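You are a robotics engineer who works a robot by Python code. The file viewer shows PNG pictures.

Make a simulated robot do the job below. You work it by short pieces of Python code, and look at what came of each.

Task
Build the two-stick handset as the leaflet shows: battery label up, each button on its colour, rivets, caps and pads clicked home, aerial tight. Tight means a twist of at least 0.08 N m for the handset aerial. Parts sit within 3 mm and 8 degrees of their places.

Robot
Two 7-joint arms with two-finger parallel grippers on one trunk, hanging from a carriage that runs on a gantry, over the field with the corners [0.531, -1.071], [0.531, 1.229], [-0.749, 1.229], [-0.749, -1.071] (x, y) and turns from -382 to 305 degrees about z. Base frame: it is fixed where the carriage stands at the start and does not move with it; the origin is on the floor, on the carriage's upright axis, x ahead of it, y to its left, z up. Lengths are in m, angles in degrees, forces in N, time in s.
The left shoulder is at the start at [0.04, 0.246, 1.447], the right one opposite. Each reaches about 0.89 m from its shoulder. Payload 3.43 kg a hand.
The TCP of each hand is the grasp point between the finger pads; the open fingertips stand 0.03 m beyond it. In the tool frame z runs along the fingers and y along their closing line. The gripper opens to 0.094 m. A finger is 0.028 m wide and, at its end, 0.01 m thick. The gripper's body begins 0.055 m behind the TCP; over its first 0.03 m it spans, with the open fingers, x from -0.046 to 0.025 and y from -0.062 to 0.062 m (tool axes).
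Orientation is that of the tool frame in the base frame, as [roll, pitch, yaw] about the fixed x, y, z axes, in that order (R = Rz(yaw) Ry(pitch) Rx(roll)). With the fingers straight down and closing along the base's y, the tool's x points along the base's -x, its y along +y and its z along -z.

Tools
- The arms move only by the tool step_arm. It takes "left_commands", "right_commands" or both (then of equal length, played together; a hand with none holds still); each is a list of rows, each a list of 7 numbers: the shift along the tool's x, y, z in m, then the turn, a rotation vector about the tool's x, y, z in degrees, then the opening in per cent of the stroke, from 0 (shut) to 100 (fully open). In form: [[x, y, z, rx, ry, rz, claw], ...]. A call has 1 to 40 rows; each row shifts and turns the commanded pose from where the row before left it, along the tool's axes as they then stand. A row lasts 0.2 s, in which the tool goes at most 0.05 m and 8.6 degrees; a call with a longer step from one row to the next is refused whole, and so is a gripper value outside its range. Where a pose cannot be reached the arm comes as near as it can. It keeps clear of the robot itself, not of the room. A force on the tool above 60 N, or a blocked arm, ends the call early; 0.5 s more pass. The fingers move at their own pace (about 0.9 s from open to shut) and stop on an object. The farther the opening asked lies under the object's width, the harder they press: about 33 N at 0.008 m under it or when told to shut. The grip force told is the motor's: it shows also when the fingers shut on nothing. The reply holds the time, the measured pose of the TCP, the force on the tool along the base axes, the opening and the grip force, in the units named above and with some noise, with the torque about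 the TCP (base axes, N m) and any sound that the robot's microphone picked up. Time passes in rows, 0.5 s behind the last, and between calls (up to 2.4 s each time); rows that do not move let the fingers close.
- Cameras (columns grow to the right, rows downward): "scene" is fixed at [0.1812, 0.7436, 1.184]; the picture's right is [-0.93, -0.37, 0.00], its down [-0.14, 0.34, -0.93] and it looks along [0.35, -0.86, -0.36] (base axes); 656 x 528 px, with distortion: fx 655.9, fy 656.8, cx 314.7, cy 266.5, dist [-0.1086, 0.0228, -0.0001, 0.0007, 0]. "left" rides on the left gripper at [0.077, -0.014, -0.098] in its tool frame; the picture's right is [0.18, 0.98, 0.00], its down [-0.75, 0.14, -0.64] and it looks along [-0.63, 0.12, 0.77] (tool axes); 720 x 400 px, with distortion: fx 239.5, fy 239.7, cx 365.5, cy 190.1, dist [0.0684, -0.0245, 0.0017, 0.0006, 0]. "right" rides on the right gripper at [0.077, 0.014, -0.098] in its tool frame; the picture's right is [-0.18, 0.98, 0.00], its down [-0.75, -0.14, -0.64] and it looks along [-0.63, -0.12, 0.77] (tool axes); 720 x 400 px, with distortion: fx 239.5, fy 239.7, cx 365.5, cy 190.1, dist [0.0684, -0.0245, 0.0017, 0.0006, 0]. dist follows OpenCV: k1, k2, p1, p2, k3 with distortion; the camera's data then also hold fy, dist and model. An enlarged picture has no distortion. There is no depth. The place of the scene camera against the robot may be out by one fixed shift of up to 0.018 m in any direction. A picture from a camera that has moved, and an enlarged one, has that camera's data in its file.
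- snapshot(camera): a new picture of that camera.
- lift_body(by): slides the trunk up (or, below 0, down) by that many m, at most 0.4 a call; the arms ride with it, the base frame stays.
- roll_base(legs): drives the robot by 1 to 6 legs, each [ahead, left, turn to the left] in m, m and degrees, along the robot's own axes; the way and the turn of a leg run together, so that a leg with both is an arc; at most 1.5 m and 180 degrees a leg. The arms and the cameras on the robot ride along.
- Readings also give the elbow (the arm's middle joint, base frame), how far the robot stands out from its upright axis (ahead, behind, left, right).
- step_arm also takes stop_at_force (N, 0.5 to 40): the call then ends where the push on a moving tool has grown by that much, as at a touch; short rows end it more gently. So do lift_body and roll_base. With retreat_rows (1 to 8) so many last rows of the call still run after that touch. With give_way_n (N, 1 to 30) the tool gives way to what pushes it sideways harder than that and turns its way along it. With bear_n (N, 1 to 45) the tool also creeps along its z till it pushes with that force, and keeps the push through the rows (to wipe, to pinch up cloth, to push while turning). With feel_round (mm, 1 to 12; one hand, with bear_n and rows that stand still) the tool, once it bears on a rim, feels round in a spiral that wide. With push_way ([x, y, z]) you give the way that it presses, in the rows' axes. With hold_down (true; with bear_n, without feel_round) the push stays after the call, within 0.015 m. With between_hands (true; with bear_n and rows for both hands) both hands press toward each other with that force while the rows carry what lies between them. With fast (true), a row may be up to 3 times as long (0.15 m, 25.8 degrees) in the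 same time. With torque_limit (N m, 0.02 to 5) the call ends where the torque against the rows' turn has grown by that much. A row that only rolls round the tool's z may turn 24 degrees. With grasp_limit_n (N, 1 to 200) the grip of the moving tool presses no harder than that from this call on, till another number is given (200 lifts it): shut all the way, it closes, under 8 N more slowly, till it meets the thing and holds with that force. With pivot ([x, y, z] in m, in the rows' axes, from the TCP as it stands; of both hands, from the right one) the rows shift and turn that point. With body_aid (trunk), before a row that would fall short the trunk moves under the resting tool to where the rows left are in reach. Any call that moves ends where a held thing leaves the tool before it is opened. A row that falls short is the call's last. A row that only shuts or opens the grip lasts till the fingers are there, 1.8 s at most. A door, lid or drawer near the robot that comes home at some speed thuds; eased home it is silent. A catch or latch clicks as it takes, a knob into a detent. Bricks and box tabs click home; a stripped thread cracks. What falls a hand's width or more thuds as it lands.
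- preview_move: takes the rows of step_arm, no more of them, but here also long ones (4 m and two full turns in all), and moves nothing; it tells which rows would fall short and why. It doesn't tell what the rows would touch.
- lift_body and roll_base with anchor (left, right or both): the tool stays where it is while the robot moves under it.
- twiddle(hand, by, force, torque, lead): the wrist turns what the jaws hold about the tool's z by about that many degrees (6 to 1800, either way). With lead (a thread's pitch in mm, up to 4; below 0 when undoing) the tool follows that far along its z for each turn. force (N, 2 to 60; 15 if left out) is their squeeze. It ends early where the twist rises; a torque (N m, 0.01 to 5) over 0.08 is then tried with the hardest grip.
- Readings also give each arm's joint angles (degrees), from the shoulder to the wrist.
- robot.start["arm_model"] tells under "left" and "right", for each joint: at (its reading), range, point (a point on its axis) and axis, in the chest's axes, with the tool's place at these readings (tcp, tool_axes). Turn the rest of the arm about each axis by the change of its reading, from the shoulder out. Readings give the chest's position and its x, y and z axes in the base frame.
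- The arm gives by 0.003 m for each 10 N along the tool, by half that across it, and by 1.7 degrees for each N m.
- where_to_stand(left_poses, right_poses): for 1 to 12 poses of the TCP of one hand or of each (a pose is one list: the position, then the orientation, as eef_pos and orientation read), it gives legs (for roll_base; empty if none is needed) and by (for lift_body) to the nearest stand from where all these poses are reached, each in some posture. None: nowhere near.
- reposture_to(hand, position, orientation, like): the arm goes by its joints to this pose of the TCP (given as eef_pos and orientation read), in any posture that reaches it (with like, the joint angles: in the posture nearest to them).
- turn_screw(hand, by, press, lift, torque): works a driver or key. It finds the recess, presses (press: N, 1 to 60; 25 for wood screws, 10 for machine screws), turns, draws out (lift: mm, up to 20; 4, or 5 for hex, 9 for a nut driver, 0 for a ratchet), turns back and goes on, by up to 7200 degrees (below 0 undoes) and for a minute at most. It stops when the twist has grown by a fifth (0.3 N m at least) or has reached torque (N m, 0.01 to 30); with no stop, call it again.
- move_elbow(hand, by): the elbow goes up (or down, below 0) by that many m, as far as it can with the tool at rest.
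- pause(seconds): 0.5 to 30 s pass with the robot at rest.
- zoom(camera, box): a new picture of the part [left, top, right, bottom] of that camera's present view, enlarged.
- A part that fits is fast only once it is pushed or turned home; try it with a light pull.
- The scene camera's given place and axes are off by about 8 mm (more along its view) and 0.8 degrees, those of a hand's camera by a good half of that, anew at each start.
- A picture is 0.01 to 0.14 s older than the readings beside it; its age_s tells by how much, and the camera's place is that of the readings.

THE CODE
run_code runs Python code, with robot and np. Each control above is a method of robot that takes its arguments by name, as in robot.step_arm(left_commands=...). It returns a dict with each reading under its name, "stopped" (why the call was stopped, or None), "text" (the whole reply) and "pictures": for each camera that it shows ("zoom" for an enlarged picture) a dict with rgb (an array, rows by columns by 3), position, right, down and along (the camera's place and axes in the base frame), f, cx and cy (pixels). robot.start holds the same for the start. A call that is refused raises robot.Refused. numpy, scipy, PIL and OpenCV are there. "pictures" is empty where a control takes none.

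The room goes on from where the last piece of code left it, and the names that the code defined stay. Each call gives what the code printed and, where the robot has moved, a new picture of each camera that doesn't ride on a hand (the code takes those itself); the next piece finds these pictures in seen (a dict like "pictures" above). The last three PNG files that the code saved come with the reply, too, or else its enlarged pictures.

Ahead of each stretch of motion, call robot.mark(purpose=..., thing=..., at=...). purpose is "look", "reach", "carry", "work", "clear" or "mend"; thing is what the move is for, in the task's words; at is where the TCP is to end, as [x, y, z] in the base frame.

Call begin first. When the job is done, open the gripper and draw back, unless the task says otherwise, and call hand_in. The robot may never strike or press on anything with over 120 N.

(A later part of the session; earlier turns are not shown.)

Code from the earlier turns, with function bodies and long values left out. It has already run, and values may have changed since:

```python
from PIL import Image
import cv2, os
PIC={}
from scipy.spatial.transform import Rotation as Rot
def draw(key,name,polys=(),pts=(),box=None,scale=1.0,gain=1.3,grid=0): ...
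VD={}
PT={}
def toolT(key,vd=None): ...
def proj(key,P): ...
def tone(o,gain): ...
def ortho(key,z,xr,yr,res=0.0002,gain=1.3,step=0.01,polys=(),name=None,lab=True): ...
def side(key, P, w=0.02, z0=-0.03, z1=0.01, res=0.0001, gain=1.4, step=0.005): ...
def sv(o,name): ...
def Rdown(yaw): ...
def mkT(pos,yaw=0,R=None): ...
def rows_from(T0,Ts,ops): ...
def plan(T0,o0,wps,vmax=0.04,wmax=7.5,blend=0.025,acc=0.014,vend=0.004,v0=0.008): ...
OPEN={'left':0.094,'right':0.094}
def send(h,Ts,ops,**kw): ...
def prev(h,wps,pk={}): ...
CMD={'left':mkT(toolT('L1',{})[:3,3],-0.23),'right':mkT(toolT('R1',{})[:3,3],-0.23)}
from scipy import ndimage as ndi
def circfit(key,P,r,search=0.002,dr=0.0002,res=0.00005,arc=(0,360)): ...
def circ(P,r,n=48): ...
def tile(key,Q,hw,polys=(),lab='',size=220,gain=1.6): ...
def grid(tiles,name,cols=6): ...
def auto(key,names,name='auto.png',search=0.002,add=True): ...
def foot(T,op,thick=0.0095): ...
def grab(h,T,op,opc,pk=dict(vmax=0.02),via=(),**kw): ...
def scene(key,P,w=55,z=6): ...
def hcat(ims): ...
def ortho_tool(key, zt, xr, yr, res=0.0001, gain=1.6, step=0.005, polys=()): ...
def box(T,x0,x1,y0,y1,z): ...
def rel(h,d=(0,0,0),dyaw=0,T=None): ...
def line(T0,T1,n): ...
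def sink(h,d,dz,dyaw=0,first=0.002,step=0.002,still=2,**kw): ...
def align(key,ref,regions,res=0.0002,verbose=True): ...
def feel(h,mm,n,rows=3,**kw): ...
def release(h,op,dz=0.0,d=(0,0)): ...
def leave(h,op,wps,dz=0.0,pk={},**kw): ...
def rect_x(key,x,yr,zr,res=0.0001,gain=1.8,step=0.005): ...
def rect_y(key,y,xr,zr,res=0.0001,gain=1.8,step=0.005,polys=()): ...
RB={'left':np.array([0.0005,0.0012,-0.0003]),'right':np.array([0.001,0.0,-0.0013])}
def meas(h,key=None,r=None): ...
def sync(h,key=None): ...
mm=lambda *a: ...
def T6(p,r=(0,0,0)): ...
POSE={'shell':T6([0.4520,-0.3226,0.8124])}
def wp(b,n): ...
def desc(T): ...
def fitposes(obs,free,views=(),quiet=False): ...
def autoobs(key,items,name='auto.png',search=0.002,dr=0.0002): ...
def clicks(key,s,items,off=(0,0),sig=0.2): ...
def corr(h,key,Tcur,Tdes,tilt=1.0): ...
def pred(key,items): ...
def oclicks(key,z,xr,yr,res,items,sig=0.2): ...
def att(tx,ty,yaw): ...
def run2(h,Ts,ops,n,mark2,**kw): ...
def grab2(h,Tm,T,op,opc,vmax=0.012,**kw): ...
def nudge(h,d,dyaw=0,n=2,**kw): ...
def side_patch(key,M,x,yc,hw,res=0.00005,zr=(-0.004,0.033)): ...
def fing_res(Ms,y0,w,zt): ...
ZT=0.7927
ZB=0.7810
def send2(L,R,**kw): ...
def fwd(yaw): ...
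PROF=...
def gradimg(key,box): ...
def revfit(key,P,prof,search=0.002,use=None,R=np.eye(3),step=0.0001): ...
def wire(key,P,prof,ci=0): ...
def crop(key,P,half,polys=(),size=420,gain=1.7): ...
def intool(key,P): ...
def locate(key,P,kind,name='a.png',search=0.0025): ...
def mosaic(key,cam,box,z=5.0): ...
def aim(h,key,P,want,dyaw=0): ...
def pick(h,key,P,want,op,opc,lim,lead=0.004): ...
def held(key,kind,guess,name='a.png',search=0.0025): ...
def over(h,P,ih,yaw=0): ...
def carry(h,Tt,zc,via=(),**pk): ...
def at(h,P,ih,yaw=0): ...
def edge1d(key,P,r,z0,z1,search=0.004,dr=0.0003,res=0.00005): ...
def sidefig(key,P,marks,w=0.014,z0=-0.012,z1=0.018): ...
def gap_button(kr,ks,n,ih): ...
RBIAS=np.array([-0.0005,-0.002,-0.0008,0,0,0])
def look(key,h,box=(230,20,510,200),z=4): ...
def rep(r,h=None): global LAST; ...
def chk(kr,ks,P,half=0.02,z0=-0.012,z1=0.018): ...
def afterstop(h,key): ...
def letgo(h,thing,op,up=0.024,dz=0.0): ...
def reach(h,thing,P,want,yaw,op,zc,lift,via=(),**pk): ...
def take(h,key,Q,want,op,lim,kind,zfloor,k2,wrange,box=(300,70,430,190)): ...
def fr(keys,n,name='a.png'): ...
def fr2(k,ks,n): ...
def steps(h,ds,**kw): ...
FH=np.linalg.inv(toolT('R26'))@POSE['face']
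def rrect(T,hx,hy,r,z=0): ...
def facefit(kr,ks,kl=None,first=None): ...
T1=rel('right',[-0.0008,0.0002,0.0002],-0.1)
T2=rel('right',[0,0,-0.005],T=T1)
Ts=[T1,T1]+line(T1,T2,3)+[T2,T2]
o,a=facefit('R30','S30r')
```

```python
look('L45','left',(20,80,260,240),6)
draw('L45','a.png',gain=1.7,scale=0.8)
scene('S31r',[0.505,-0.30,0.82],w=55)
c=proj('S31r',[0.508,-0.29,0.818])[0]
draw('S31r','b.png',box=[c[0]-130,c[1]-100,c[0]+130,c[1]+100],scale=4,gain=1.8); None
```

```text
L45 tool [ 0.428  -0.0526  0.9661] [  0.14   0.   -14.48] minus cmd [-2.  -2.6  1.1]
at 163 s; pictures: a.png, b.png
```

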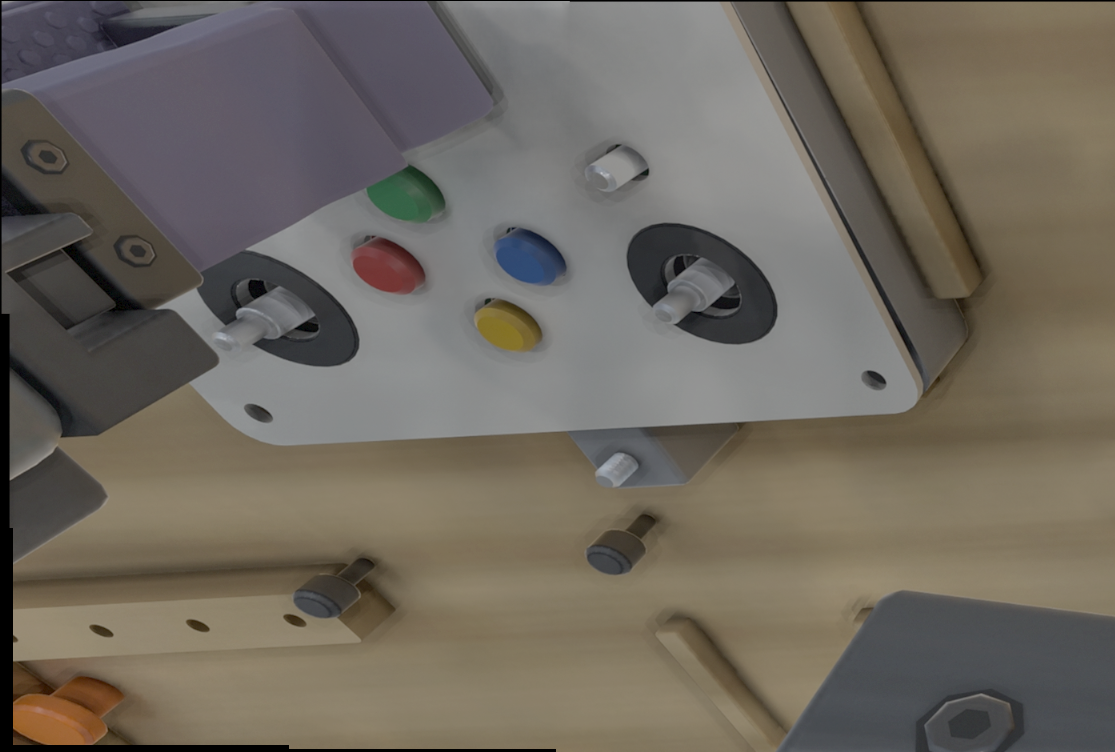

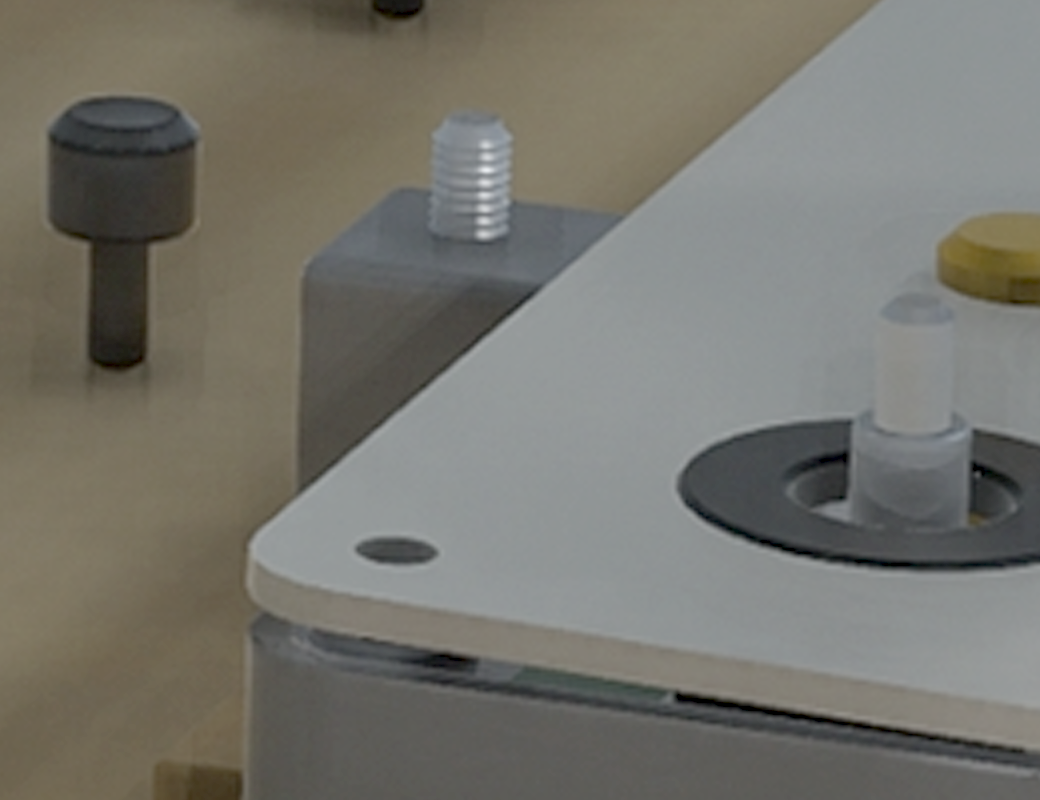

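```python
NEST=[(0.386,-0.253,0.8027,0.004),(0.386,-0.293,0.8027,0.004),(0.386,-0.353,0.8027,0.004),(0.386,-0.393,0.8027,0.004)]
s=align('R30','R27',NEST,res=0.0001)
VD['R30'][:2]-=s.mean(0)
POSE['face'][:2,3]-=s.mean(0)
o=autoobs('R30',[('face',n) for n in ['F2','F3']],search=0.002,name=None)
so=clicks('S30r',1,[('face','F1',(248.5,167.5)),('face','F2',(561,214)),('face','F3',(425.5,373)),('face','F4',(79,315.5))],sig=0.2)
fitposes(o+so,{'face':[3,3,3,1,1,1]},[])
a=ortho('R30',0.816,(0.383,0.415),(-0.425,-0.22),0.00013,gain=2,step=0.005,polys=[rrect(POSE['shell'],0.06,0.09,0.010)])
b=hcat([crop('R30',wp('face',n),0.006,size=300,gain=2.2) for n in ['F3','F2']]+[crop('L45',wp('face',n),0.006,size=300,gain=2.2) for n in ['F4','F1']])
sv(np.vstack([a[:,:1576],np.pad(b,((0,0),(0,376),(0,0)))]),'a.png')
```

```text
(0.386, -0.253) [-0.06 -2.11] 0.95
(0.386, -0.293) [-0.58 -2.13] 0.88
(0.386, -0.353) [-0.33 -2.2 ] 0.86
(0.386, -0.393) [-0.34 -2.41] 0.96
res(mm): F2/R30:0.30 F3/R30:0.24 F1/S30r:0.02 F2/S30r:0.36 F3/S30r:0.28 F4/S30r:0.15
face [ 450.76 -322.72  820.78] rpy [-0.05 -1.09 -0.59] sd [0.09 0.14 0.12] [0.08 0.12 0.06]
at 163 s; pictures: a.png
```

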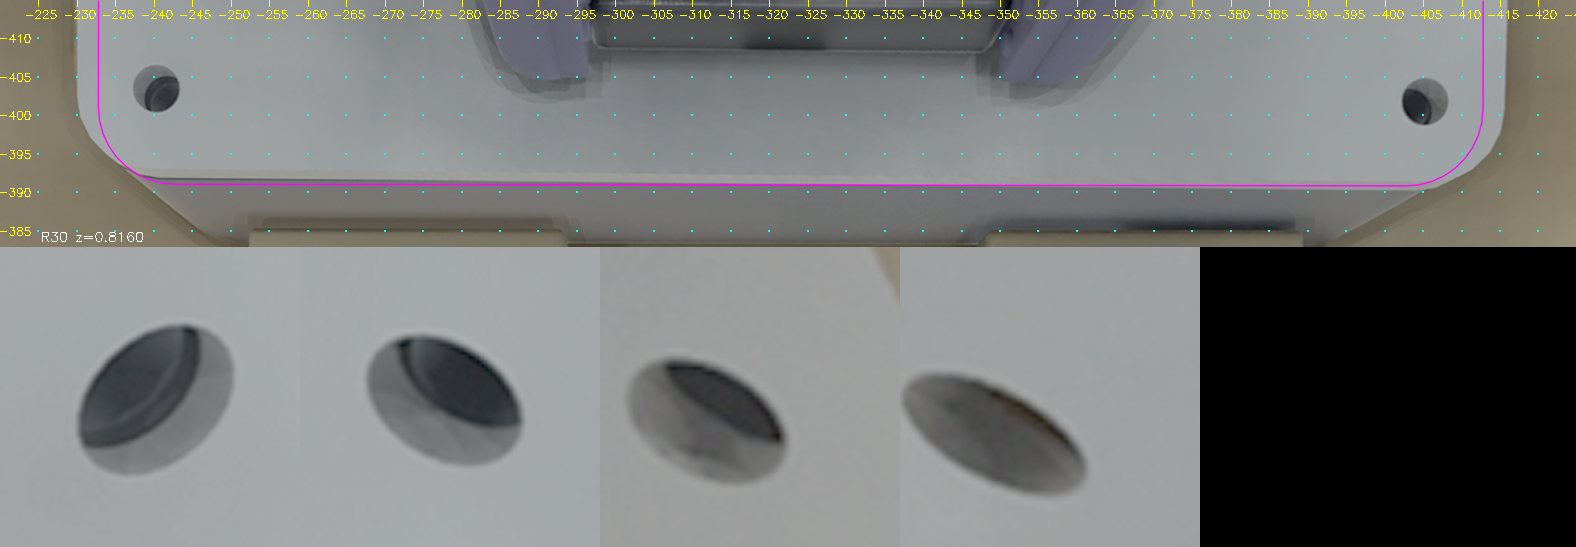

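```python
CMD['right'][2,3]=0.8530
t=toolT('R30')[:3,3]
def about(h,t,pv,ax,deg,T):
    R=Rot.from_euler(ax,deg,degrees=True).as_matrix(); d=R@(t-pv)+pv-t
    return mkT(T[:3,3]+d,R=R@T[:3,:3])
T1=about('right',t,POSE['face'][:3,3],'z',0.4,CMD['right'])
T2=about('right',t,np.array([0.391,-0.3227,0.816]),'y',0.6,T1); T2[:3,3]+=[-0.0004,0,-0.0008]
Ts=line(CMD['right'],T2,3)+[T2,T2]
r=send('right',Ts,[OPEN['right']]*len(Ts))
def facefit2(kr,ks):
    look(kr,'right',(130,0,620,220),4); scene(ks,[0.45,-0.322,0.82],w=55)
    s=align(kr,'R27',NEST,res=0.0001,verbose=False); VD[kr][:2]-=np.median(s,0)
    POSE['face']=toolT(kr)@FH
    o=autoobs(kr,[('face',n) for n in ['F2','F3']],search=0.002,name=None)
    fitposes(o,{'face':[3,3,.7,.2,.2,.5]},[])
    return o
o=facefit2('R31','S31r')
b=hcat([crop('R31',wp('face',n),0.006,size=264,gain=2.2) for n in ['F3','F2']])
sv(hcat([np.vstack([b[:,:264],b[:,264:]]),draw('S31r',None,gain=1.7)]),'b.png')
```

```text
t 164.3 stopped: 
  right [0.4158, -0.3215, 0.853] [-180.0, 0.2, -179.9] F [-0.03, -0.24, -0.23] M [0.06, 0.01, 0.02] open 0.0492 grip 29.4
  rows 5 cmd [ 0.4145 -0.3219  0.852 ] [-0.    0.6   0.05]
R31 tool [ 0.4157 -0.324   0.8538] [-0.13 -0.18  0.04] minus cmd [ 1.2 -2.1  1.8]
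res(mm): F2/R31:0.01 F3/R31:0.00
face [ 450.68 -322.38  821.27] rpy [-0.24 -0.32 -0.02] sd [0.12 0.13 0.25] [0.2  0.19 0.12]
at 164 s; pictures: scene, b.png
```

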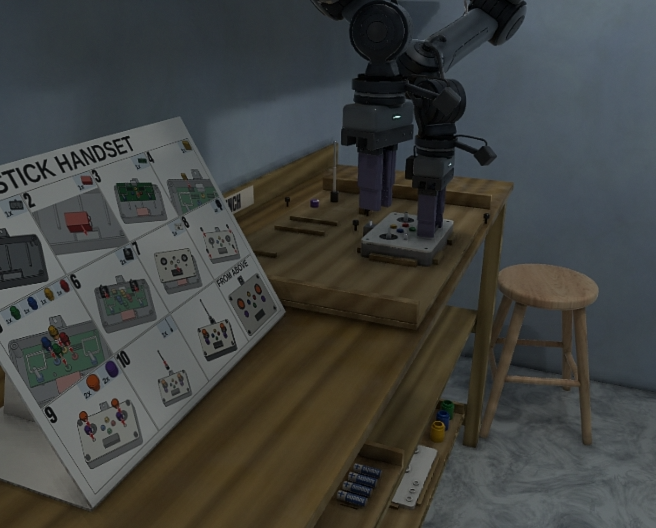

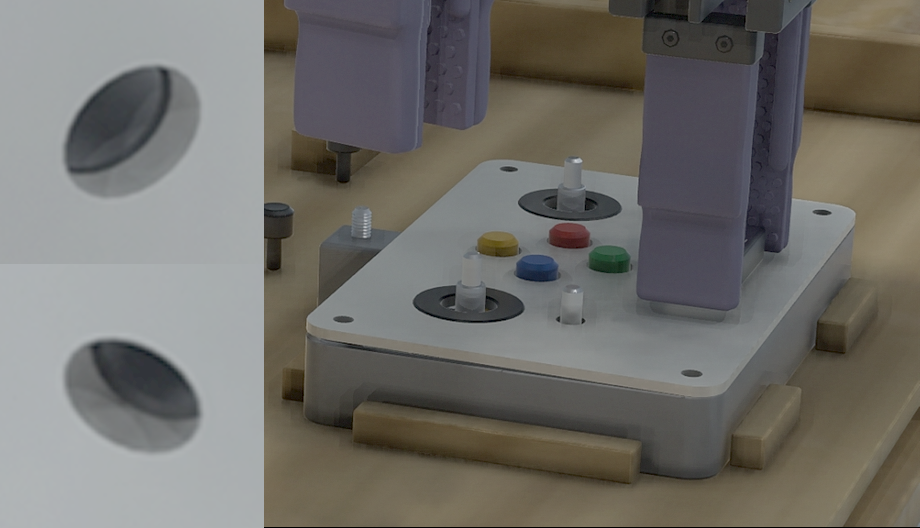

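```python
CMD['right']=mkT(CMD['right'][:3,3]+[0.0003,0,0.001],R=att(0,0.3,0.05))
letgo('right','face plate',0.058,up=0.024)
look('R32','right',(130,0,620,220),4); scene('S32r',[0.45,-0.322,0.82],w=55)
P=np.r_[PT['rvA'][:2],ZT]; WR=mm(4,0,43.8)
reach('right','rivet',P,WR,0,0.020,0.882,0.018)
look('R33','right',(300,60,430,160),5)
Q=locate('R33',P,'rivet')
a=ortho('R25',0.8068,(0.555,0.605),(-0.485,-0.435),0.0001,gain=2,step=0.005,polys=[circ(np.r_[PT['rvB'][:2],0.8068],0.0059)])
sv(hcat([draw('S32r',None,gain=1.7),a]),'b.png')
```

```text
t 165.9 stopped: 
  right [0.4157, -0.3217, 0.8748] [179.9, 0.3, -179.9] F [-0.1, -0.7, 0.3] M [0.0, -0.02, 0.03] open 0.0579 grip 0.1
  rows 4 cmd [ 0.4148 -0.3219  0.877 ] [-0.    0.3   0.05]
R32 tool [ 0.4152 -0.3241  0.8762] [-0.   -0.17  0.07] minus cmd [ 0.4 -2.2 -0.7]
t 168.0 stopped: 
  right [0.567, -0.3586, 0.8546] [179.8, 0.7, -179.9] F [0.1, 0.5, 1.2] M [-0.01, 0.0, -0.01] open 0.0199 grip 0.0
  rows 8 cmd [ 0.5674 -0.3579  0.8545] [-0.  0.  0.]
R33 tool [ 0.5667 -0.3601  0.8541] [ 0.06 -0.54 -0.  ] minus cmd [-0.7 -2.2 -0.4]
found [ 0.5633 -0.3606  0.7927] shift [-0.4 -0.7  0. ] in tool [ 3.96 -0.53 61.38]
at 168 s; pictures: scene, a.png, b.png
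```

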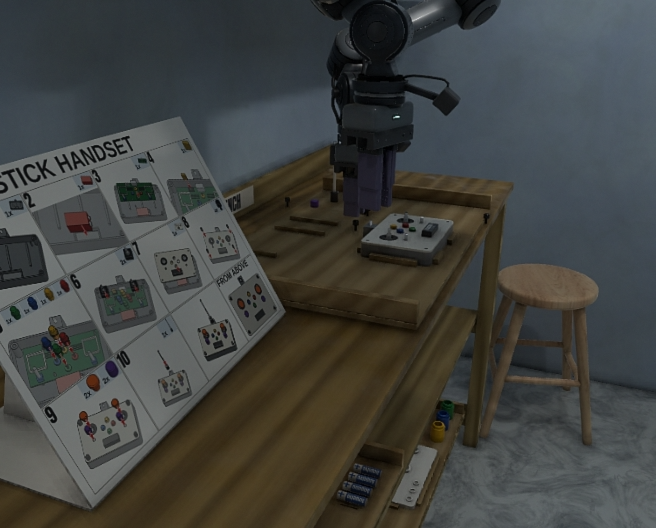

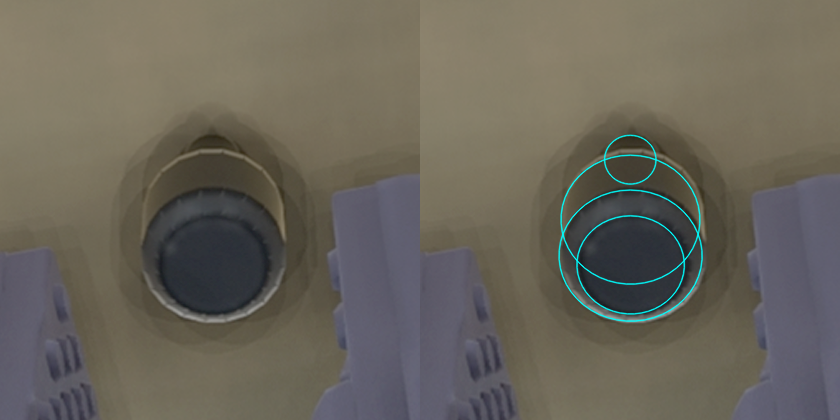

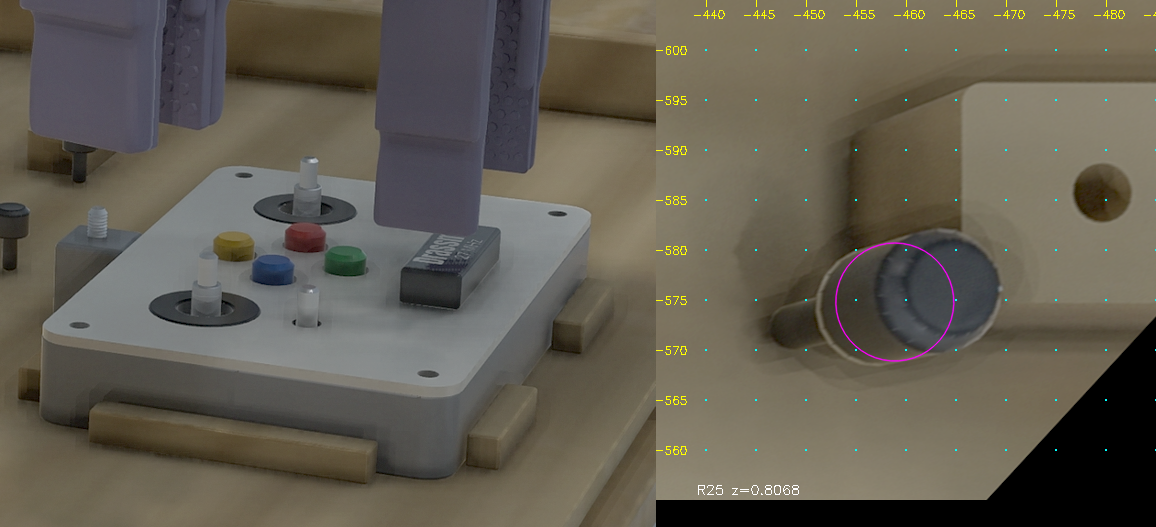

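```python
PROF['rivet']=[(0.0023,0.0),(0.006,0.0114),(0.006,0.0185),(0.0044,0.020)]
CMD['right'][:3,:3]=att(0,-0.5,0)
def aimv(h,key,P,want,yaw):
    T=toolT(key); d=np.array(P)-Rdown(yaw)@np.array(want)-T[:3,3]; print('move',(d*1e3).round(2)); return mkT(CMD[h][:3,3]+d,yaw)
def takev(h,key,Q,want,yaw,op,lim,kind,zfloor,k2,wrange,lead=0.004):
    T=aimv(h,key,Q,want,yaw); Tm=T.copy(); Tm[2,3]=CMD[h][2,3]-lead
    grab2(h,Tm,T,op,0.0,grasp_limit_n=lim)
    look(k2,h,(300,70,430,170),5)
    zt=toolT(k2)[2,3]*0.6+0.4*(meas(h)[2,3]+(RBIAS[2] if h=='right' else 0))-zfloor
    ih=held(k2,kind,[want[0],0,zt],name='h.png')
    w=LAST[h+'_opening']
    if not wrange[0]<w<wrange[1]: raise Exception(f'grip reads {w}')
    return ih
IH=takev('right','R33',Q,mm(4,0,43.5),0,0.020,30,'rivet',ZT,'R34',(0.0095,0.0125))
scene('S34r',Q+[0,0,0.01]); sv(sidefig('S34r',Q,[],w=0.02,z0=-0.005,z1=0.025),'a.png')
```

```text
move [  0.62  -0.47 -17.92]
t 169.6 stopped: 
  right [0.5687, -0.3583, 0.8366] [180.0, 0.1, -179.7] F [0.34, -0.2, -0.14] M [0.04, -0.04, -0.02] open 0.0103 grip 33.2
  rows 6 cmd [ 0.5681 -0.3583  0.8366] [-0.  0.  0.]
R34 tool [ 0.5676 -0.3596  0.836 ] [-0.07 -0.07  0.14] minus cmd [-0.5 -1.3 -0.6]
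found [ 0.5641 -0.36    0.7923] shift [ 0.5 -0.3  0. ] in tool [ 3.5  -0.3  43.75]
at 170 s; pictures: scene, h.png, a.png
```

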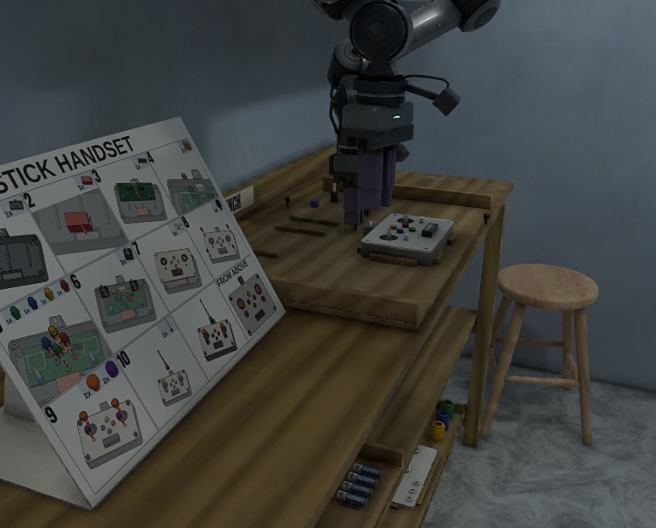

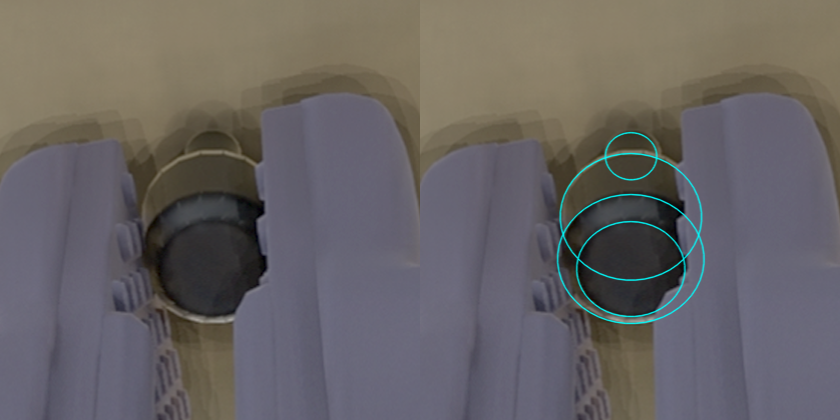

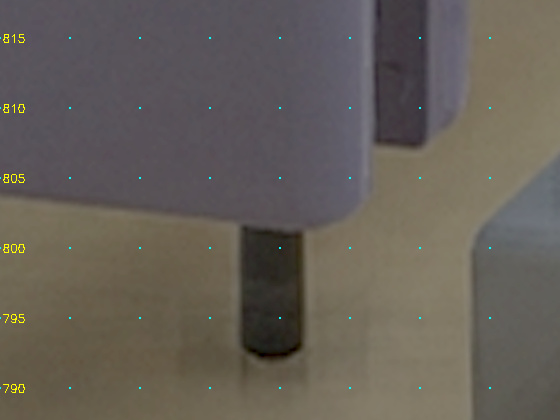

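```python
POSE['face']=T6([0.4507,-0.3225,0.8193],(0,0,-0.03))
def carry(h,Tt,zc,via=(),**pk):
    c=CMD[h]; a=c.copy(); a[2,3]=zc; b=Tt.copy(); b[2,3]=zc
    Ts,ops=plan(c,OPEN[h],[(a,OPEN[h])]+[(v,OPEN[h]) for v in via]+[(b,OPEN[h]),(Tt,OPEN[h])],**dict(dict(blend=0.014),**pk))
    pv=robot.preview_move(**{h+'_commands':rows_from(CMD[h],Ts,ops)})['text']
    if 'every row is in reach' not in pv: print(pv); raise Exception('not in reach')
    return send(h,Ts,ops)
def gap_rivet(kr,ks,n,ih,hand='right'):
    T=toolT(kr); hole=wp('face',n)
    Q=revfit(kr,hole,[(0.0029,0.0),(0,0),(0,0)],0.003,use=[0])
    B=T[:3,:3]@ih+T[:3,3]; B=revfit(kr,B,PROF['rivet'],0.0008); h_=B[2]-hole[2]; d=Q-B
    c1,r1,e=edge1d(ks,hole,0.0023,h_+0.0015,h_+0.005,0.004,dr=0.00015)
    S=revfit(ks,hole,[(0.0029,0.0),(0.0029,0.0)],0.002); c0=(S-hole)@e
    dx=((c0-c1)-d[1]*e[1])/e[0]
    print(f'hand: dx {d[0]*1e3:.2f} dy {d[1]*1e3:.2f} height {h_*1e3:.1f}; scene dx {dx*1e3:.2f} (hole {c0*1e3:.2f}, stem {c1*1e3:.2f} r{r1*1e3:.2f})')
    sv(hcat([crop(kr,B,0.012,wire(kr,B,PROF['rivet'])[:1]+[(proj(kr,circ(Q,0.0029)),1)]),sidefig(ks,hole,[(c0,0.0029,-0.001,0.001),(c1,r1,h_+0.0015,h_+0.005)],w=0.010,z0=-0.005,z1=0.016)]),'a.png')
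    return np.array([dx,d[1],h_])
robot.mark(purpose='carry',thing='rivet',at=at('right',wp('face','F3'),IH))
r=carry('right',over('right',wp('face','F3')+[0,0,0.003],IH),0.892)
look('R35','right',(300,60,430,160),5); scene('S35r',wp('face','F3'),w=55)
g=gap_rivet('R35','S35r','F3',IH)
```

```text
t 172.1 stopped: 
  right [0.4033, -0.2406, 0.8643] [-179.9, 0.1, -179.8] F [0.5, -0.3, -1.2] M [0.01, 0.03, -0.01] open 0.0103 grip 33.4
  rows 11 cmd [ 0.4039 -0.2402  0.8661] [-0.  0.  0.]
R35 tool [ 0.4035 -0.2434  0.8644] [-0.01 -0.13  0.08] minus cmd [-0.4 -3.2 -1.7]
hand: dx 3.90 dy 0.45 height 1.3; scene dx 1.98 (hole -0.23, stem 1.80 r2.35)
at 172 s; pictures: scene, a.png
```

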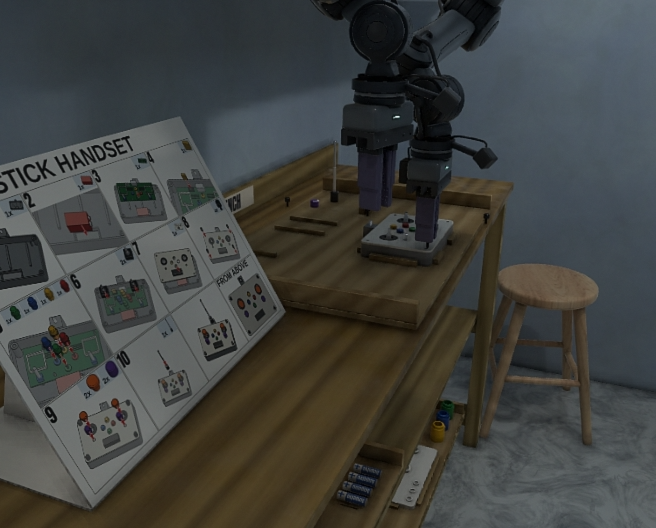

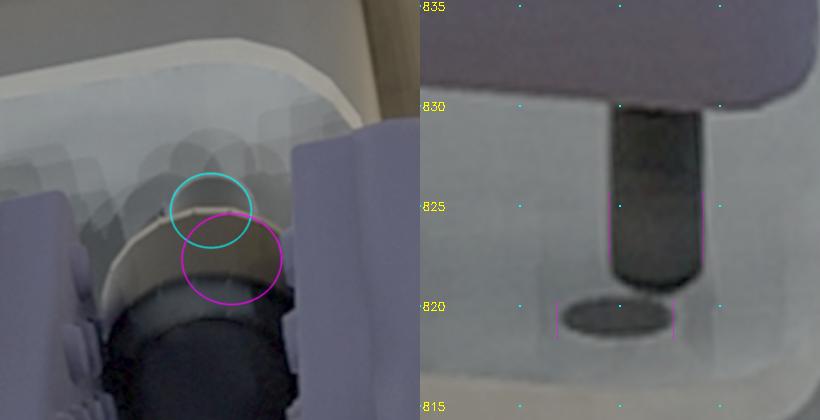

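```python
def edgeline(key,P0,P1,nrm,search=0.003,res=0.00005):
    """offset along nrm of the strongest edge near the segment P0-P1, and the profile"""
    P0,P1,nrm=map(np.array,(P0,P1,nrm)); a=np.arange(-search,search,res); s=np.linspace(0,1,40)
    X=P0[None,None]+s[:,None,None]*(P1-P0)[None,None]+a[None,:,None]*nrm[None,None]
    uv=proj(key,X.reshape(-1,3)).astype(np.float32).reshape(len(s),len(a),2)
    im=np.sqrt(cv2.remap(PIC[key]['rgb'].astype(np.float32),uv[...,0],uv[...,1],cv2.INTER_CUBIC).clip(0)+4)
    g=np.median(np.linalg.norm(np.gradient(ndi.gaussian_filter1d(im,2,axis=1),axis=1),axis=2),0)
    return a[g.argmax()]
def cornerfig(kr,n,B,kl=None):
    hole=wp('face',n); xr,yr=(hole[0]-0.016,hole[0]+0.016),(hole[1]-0.018,hole[1]+0.018)
    ims=[ortho(kr,hole[2],xr,yr,0.00007,gain=1.8,step=0.005,polys=[rrect(POSE['face'],0.06,0.09,0.010),circ(hole,0.0029),circ(np.r_[B[:2],hole[2]],0.0023)])]
    if kl: ims.append(crop(kl,hole+[0,0,0.004],0.012,[(proj(kl,circ(hole,0.0029)),1),(proj(kl,circ(B,0.0023)),0)],size=456))
    return hcat(ims)
look('L46','left',(90,20,210,110),6)
T=toolT('R35'); B=T[:3,:3]@IH+T[:3,3]; print(B,wp('face','F3'))
sv(cornerfig('R35','F3',B,'L46'),'a.png')
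```

```text
L46 tool [ 0.4283 -0.0526  0.9661] [  0.14  -0.02 -14.49] minus cmd [-1.7 -2.6  1.1]
[ 0.4001 -0.2437  0.8206] [ 0.4007 -0.2425  0.8193]
at 172 s; pictures: a.png
```

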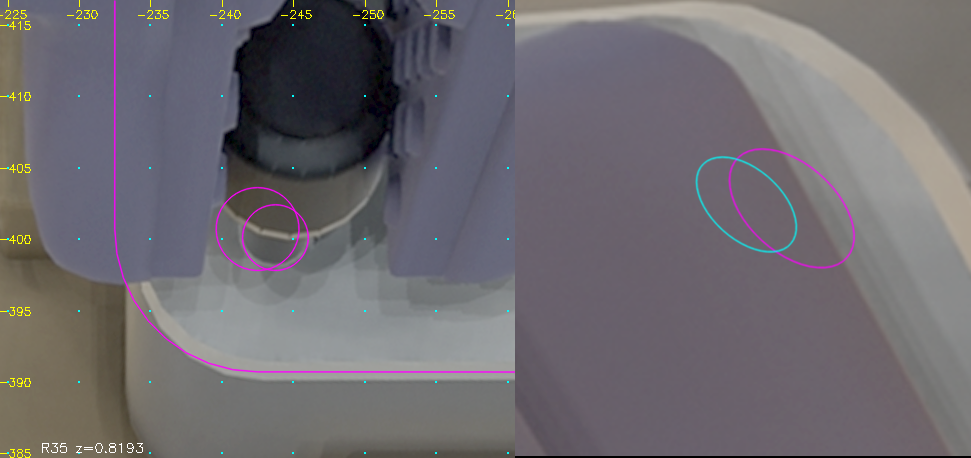

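```python
r=nudge('right',[0.0019,0.0,0.0])
look('R36','right',(300,60,430,160),5); scene('S36r',wp('face','F3'),w=55)
g=gap_rivet('R36','S36r','F3',IH)
```

```text
t 172.8 stopped: 
  right [0.4056, -0.2411, 0.8648] [180.0, 0.2, -179.8] F [0.2, 0.3, -0.6] M [-0.01, -0.04, 0.01] open 0.0103 grip 32.4
  rows 3 cmd [ 0.4058 -0.2402  0.8661] [-0.  0.  0.]
R36 tool [ 0.4058 -0.2418  0.8665] [-0.02 -0.16  0.09] minus cmd [-0.  -1.6  0.5]
hand: dx -0.38 dy -1.33 height 3.5; scene dx -0.31 (hole -0.20, stem -0.80 r2.35)
at 173 s; pictures: scene, a.png
```

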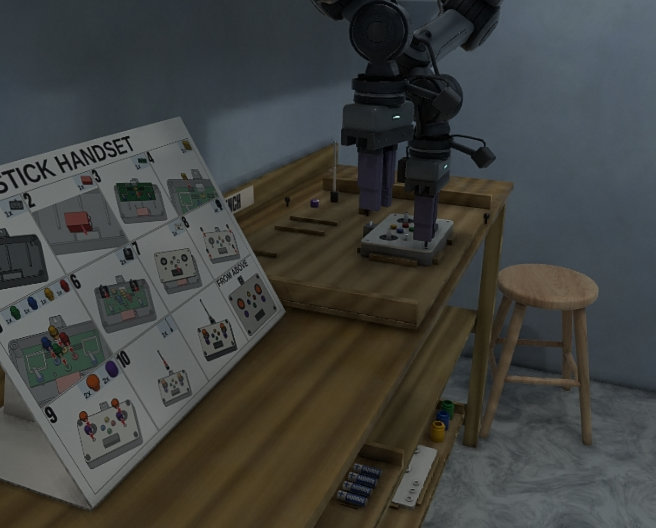

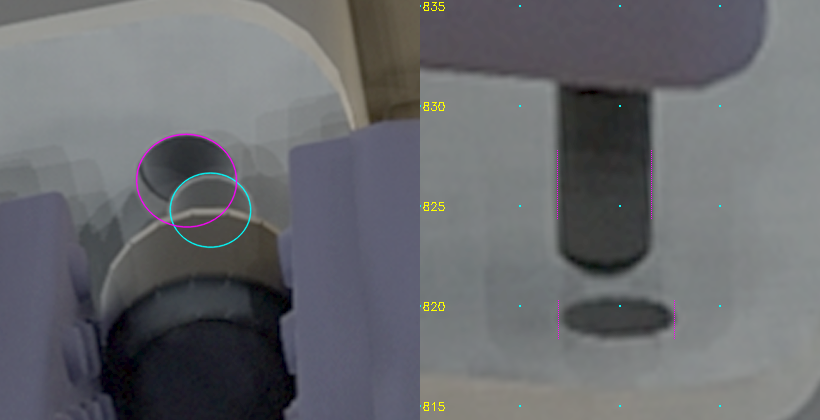

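```python
r=nudge('right',[-0.0003,-0.0011,-0.0018])
look('R37','right',(300,60,430,160),5); scene('S37r',wp('face','F3'),w=55)
g=gap_rivet('R37','S37r','F3',IH)
```

```text
t 173.7 stopped: 
  right [0.405, -0.2419, 0.8641] [180.0, 0.1, -179.7] F [0.3, -0.2, -0.6] M [-0.02, -0.03, 0.04] open 0.0103 grip 32.4
  rows 3 cmd [ 0.4055 -0.2413  0.8643] [-0.  0.  0.]
R37 tool [ 0.4044 -0.242   0.864 ] [ 0.02 -0.08  0.12] minus cmd [-1.2 -0.7 -0.2]
hand: dx -0.29 dy -0.78 height 0.9; scene dx 0.08 (hole -0.11, stem -0.20 r2.35)
at 174 s; pictures: scene, a.png
```

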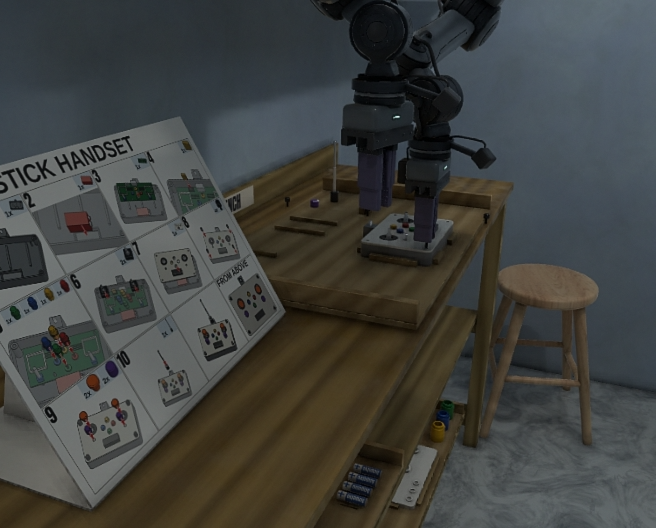

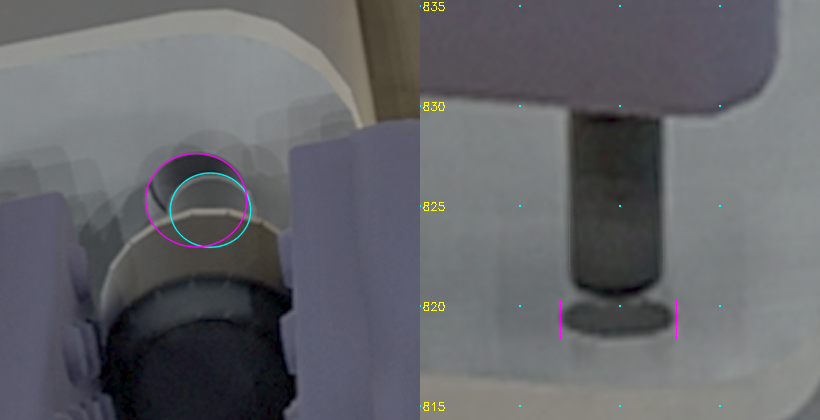

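```python
robot.mark(purpose='work',thing='rivet',at=at('right',wp('face','F3')-[0,0,0.0114],IH))
r=sink('right',(0.0,-0.0008),0.0145,0,first=0.0004,step=0.0018,stop_at_force=6)
def rivchk(kr,ks,n):
    look(kr,'right',(300,60,430,160),5); scene(ks,wp('face',n),w=55)
    z=toolT(kr)[2,3]*0.6+0.4*(meas('right')[2,3]+RBIAS[2]); print('stem depth',round((wp('face',n)[2]-(z-IH[2]))*1e3,1))
    sv(hcat([crop(kr,wp('face',n)+[0,0,0.004],0.014),sidefig(ks,wp('face',n),[],w=0.016,z0=-0.005,z1=0.016)]),'a.png')
rivchk('R38','S38r','F3')
```

```text
t 176.3 stopped: stopped in row 10 (right hand): the force on the tool changed by as much as was asked; the
  right [0.4059, -0.2426, 0.8519] [180.0, 0.1, -179.7] F [0.5, -1.3, 1.1] M [0.02, 0.0, 0.01] open 0.0103 grip 33.1
  extra {'heard': 'snap'}
  rows 11 cmd [ 0.4055 -0.2421  0.8498] [-0.  0.  0.]
R38 tool [ 0.4048 -0.2427  0.852 ] [ 0.   -0.21  0.09] minus cmd [-0.8 -0.6  2.2]
stem depth 10.9
at 176 s; pictures: scene, a.png
```

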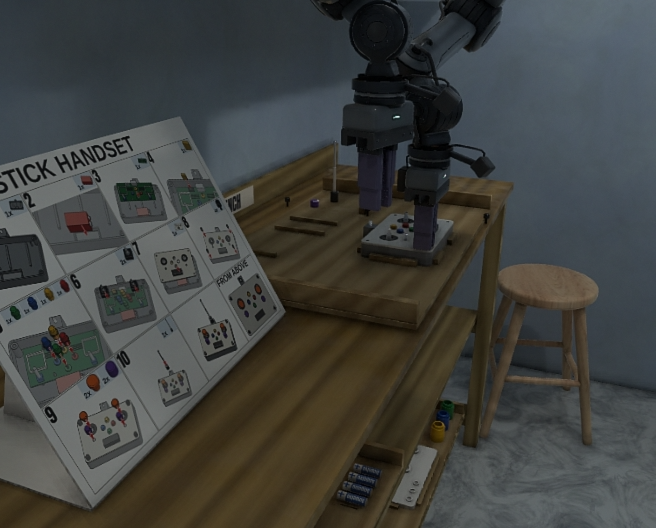

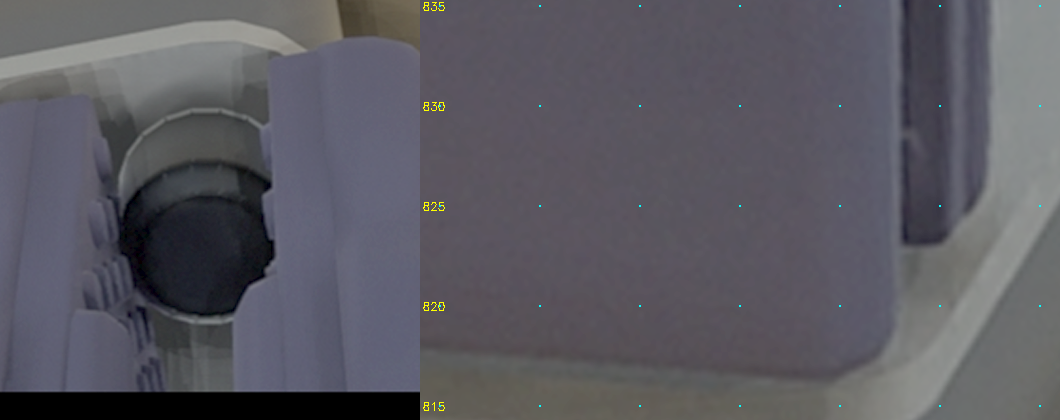

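```python
print(LAST['t'],CMD['right'][:3,3],OPEN)
afterstop('right','R38'); CMD['right'][2,3]-=0.0003
def pull(h,kind,P,tag,up=0.002,watch=None):
    scene(tag+'a',P if watch is None else watch,w=55)
    r=steps(h,[(0,0,up*500),(0,0,up*500),(0,0,0),(0,0,0),(0,0,0)])
    scene(tag+'b',P if watch is None else watch,w=55)
    Wp=np.array(P if watch is None else watch)
    sv(hcat([side(k,Wp,0.03,-0.033,0.014,res=0.00011,gain=1.8) for k in (tag+'a',tag+'b')]),'a.png')
    return r
robot.mark(purpose='work',thing='rivet',at=[round(float(v),4) for v in CMD['right'][:3,3]+[0,0,0.002]])
r=pull('right','rivet',wp('face','F3'),'P1')
```

```text
176.3 [ 0.4055 -0.2421  0.8498] {'left': 0.016, 'right': 0.0}
t 177.3 stopped: 
  right [0.4051, -0.2421, 0.8533] [180.0, 0.1, -179.7] F [0.17, -0.01, -1.77] M [-0.03, -0.04, 0.03] open 0.0103 grip 32.8
  rows 5 cmd [ 0.4055 -0.2421  0.8546] [-0.  0.  0.]
at 177 s; pictures: scene, a.png
```

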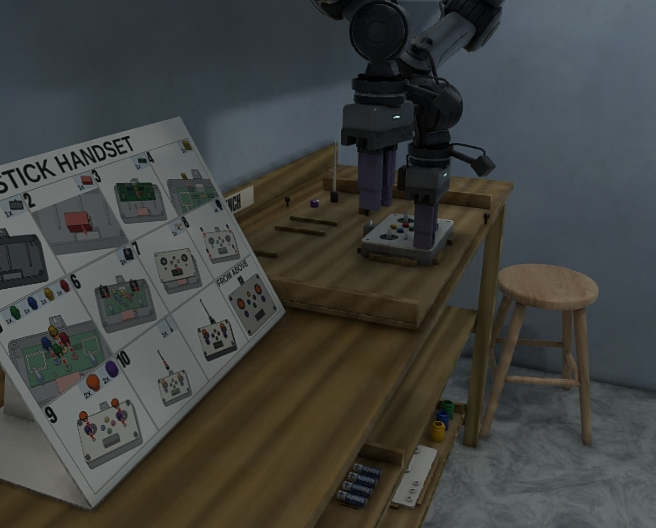

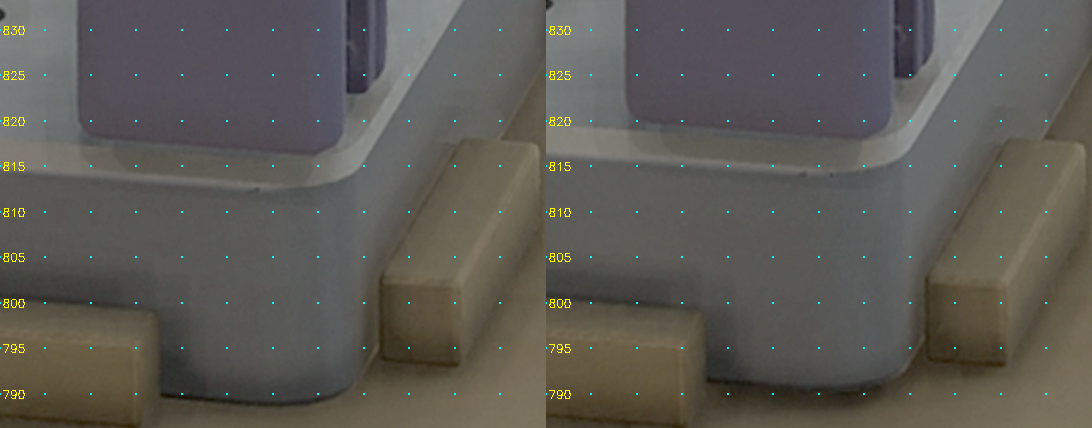

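```python
print(RBIAS, RB, IH)
p=robot.snapshot(camera='scene')['pictures']['scene']; Image.fromarray(cv2.resize(p['rgb'],None,fx=2,fy=2,interpolation=cv2.INTER_CUBIC)).save('a.png')
```

```text
[-0.0005 -0.002  -0.0008  0.      0.      0.    ] {'left': array([ 0.0005,  0.0012, -0.0003]), 'right': array([ 0.001 ,  0.    , -0.0013])} [ 0.0035 -0.0003  0.0438]
at 177 s; pictures: a.png
```

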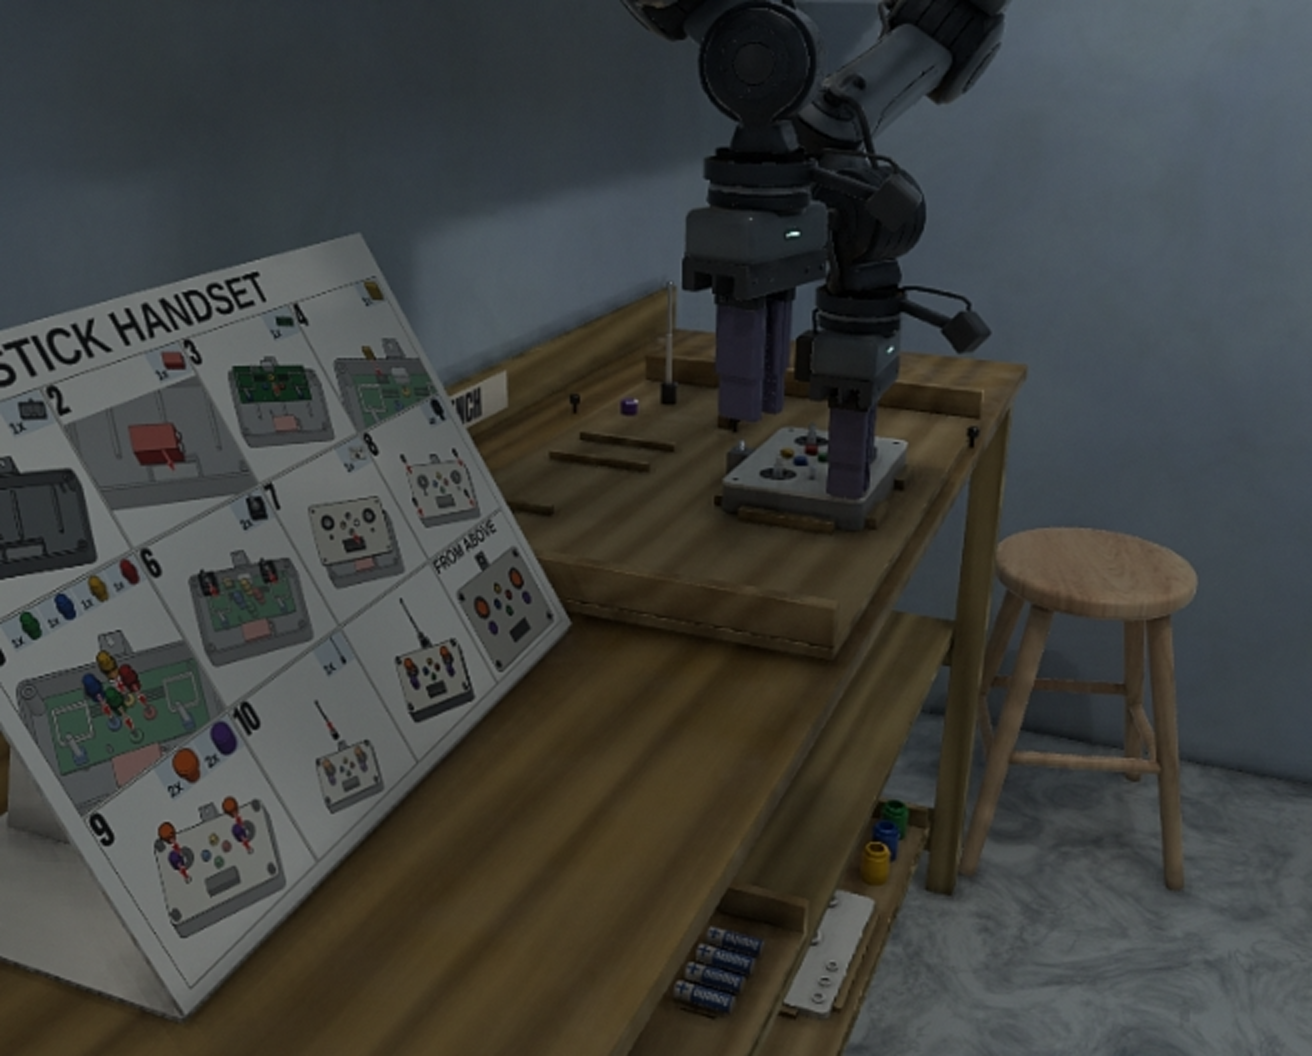

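```python
letgo('right','rivet',0.020,up=0.022,dz=-0.002)
P=np.r_[PT['rvC'][:2],ZB]
reach('right','rivet',P,mm(4,0,44.0),0,0.020,0.880,0.018)
look('rC0','right',(300,60,430,160),5)
Q=locate('rC0',P,'rivet')
look('L_a','left',(0,0,260,240),4); Image.fromarray(tone(PIC['L_a']['rgb'],1.5)).save('b.png')
```

```text
t 179.1 stopped: 
  right [0.4067, -0.2419, 0.8756] [180.0, 0.2, -179.7] F [-0.8, -0.5, 0.5] M [-0.02, 0.01, 0.0] open 0.0201 grip 0.1
  rows 5 cmd [ 0.4055 -0.2421  0.8766] [-0.  0.  0.]
t 181.9 stopped: 
  right [0.3568, -0.5434, 0.8415] [180.0, 0.1, -179.7] F [0.4, -0.2, -0.5] M [-0.03, 0.01, -0.02] open 0.0201 grip 0.0
  rows 12 cmd [ 0.3557 -0.5442  0.843 ] [-0.  0.  0.]
rC0 tool [ 0.3537 -0.5456  0.8418] [ 0.04 -0.05  0.13] minus cmd [-2.  -1.5 -1.2]
found [ 0.3508 -0.5473  0.781 ] shift [-1.2 -1.1  0. ] in tool [ 2.92 -1.65 60.75]
L_a tool [ 0.4281 -0.0527  0.9661] [  0.14  -0.   -14.48] minus cmd [-1.9 -2.7  1.1]
at 182 s; pictures: scene, a.png, b.png
```

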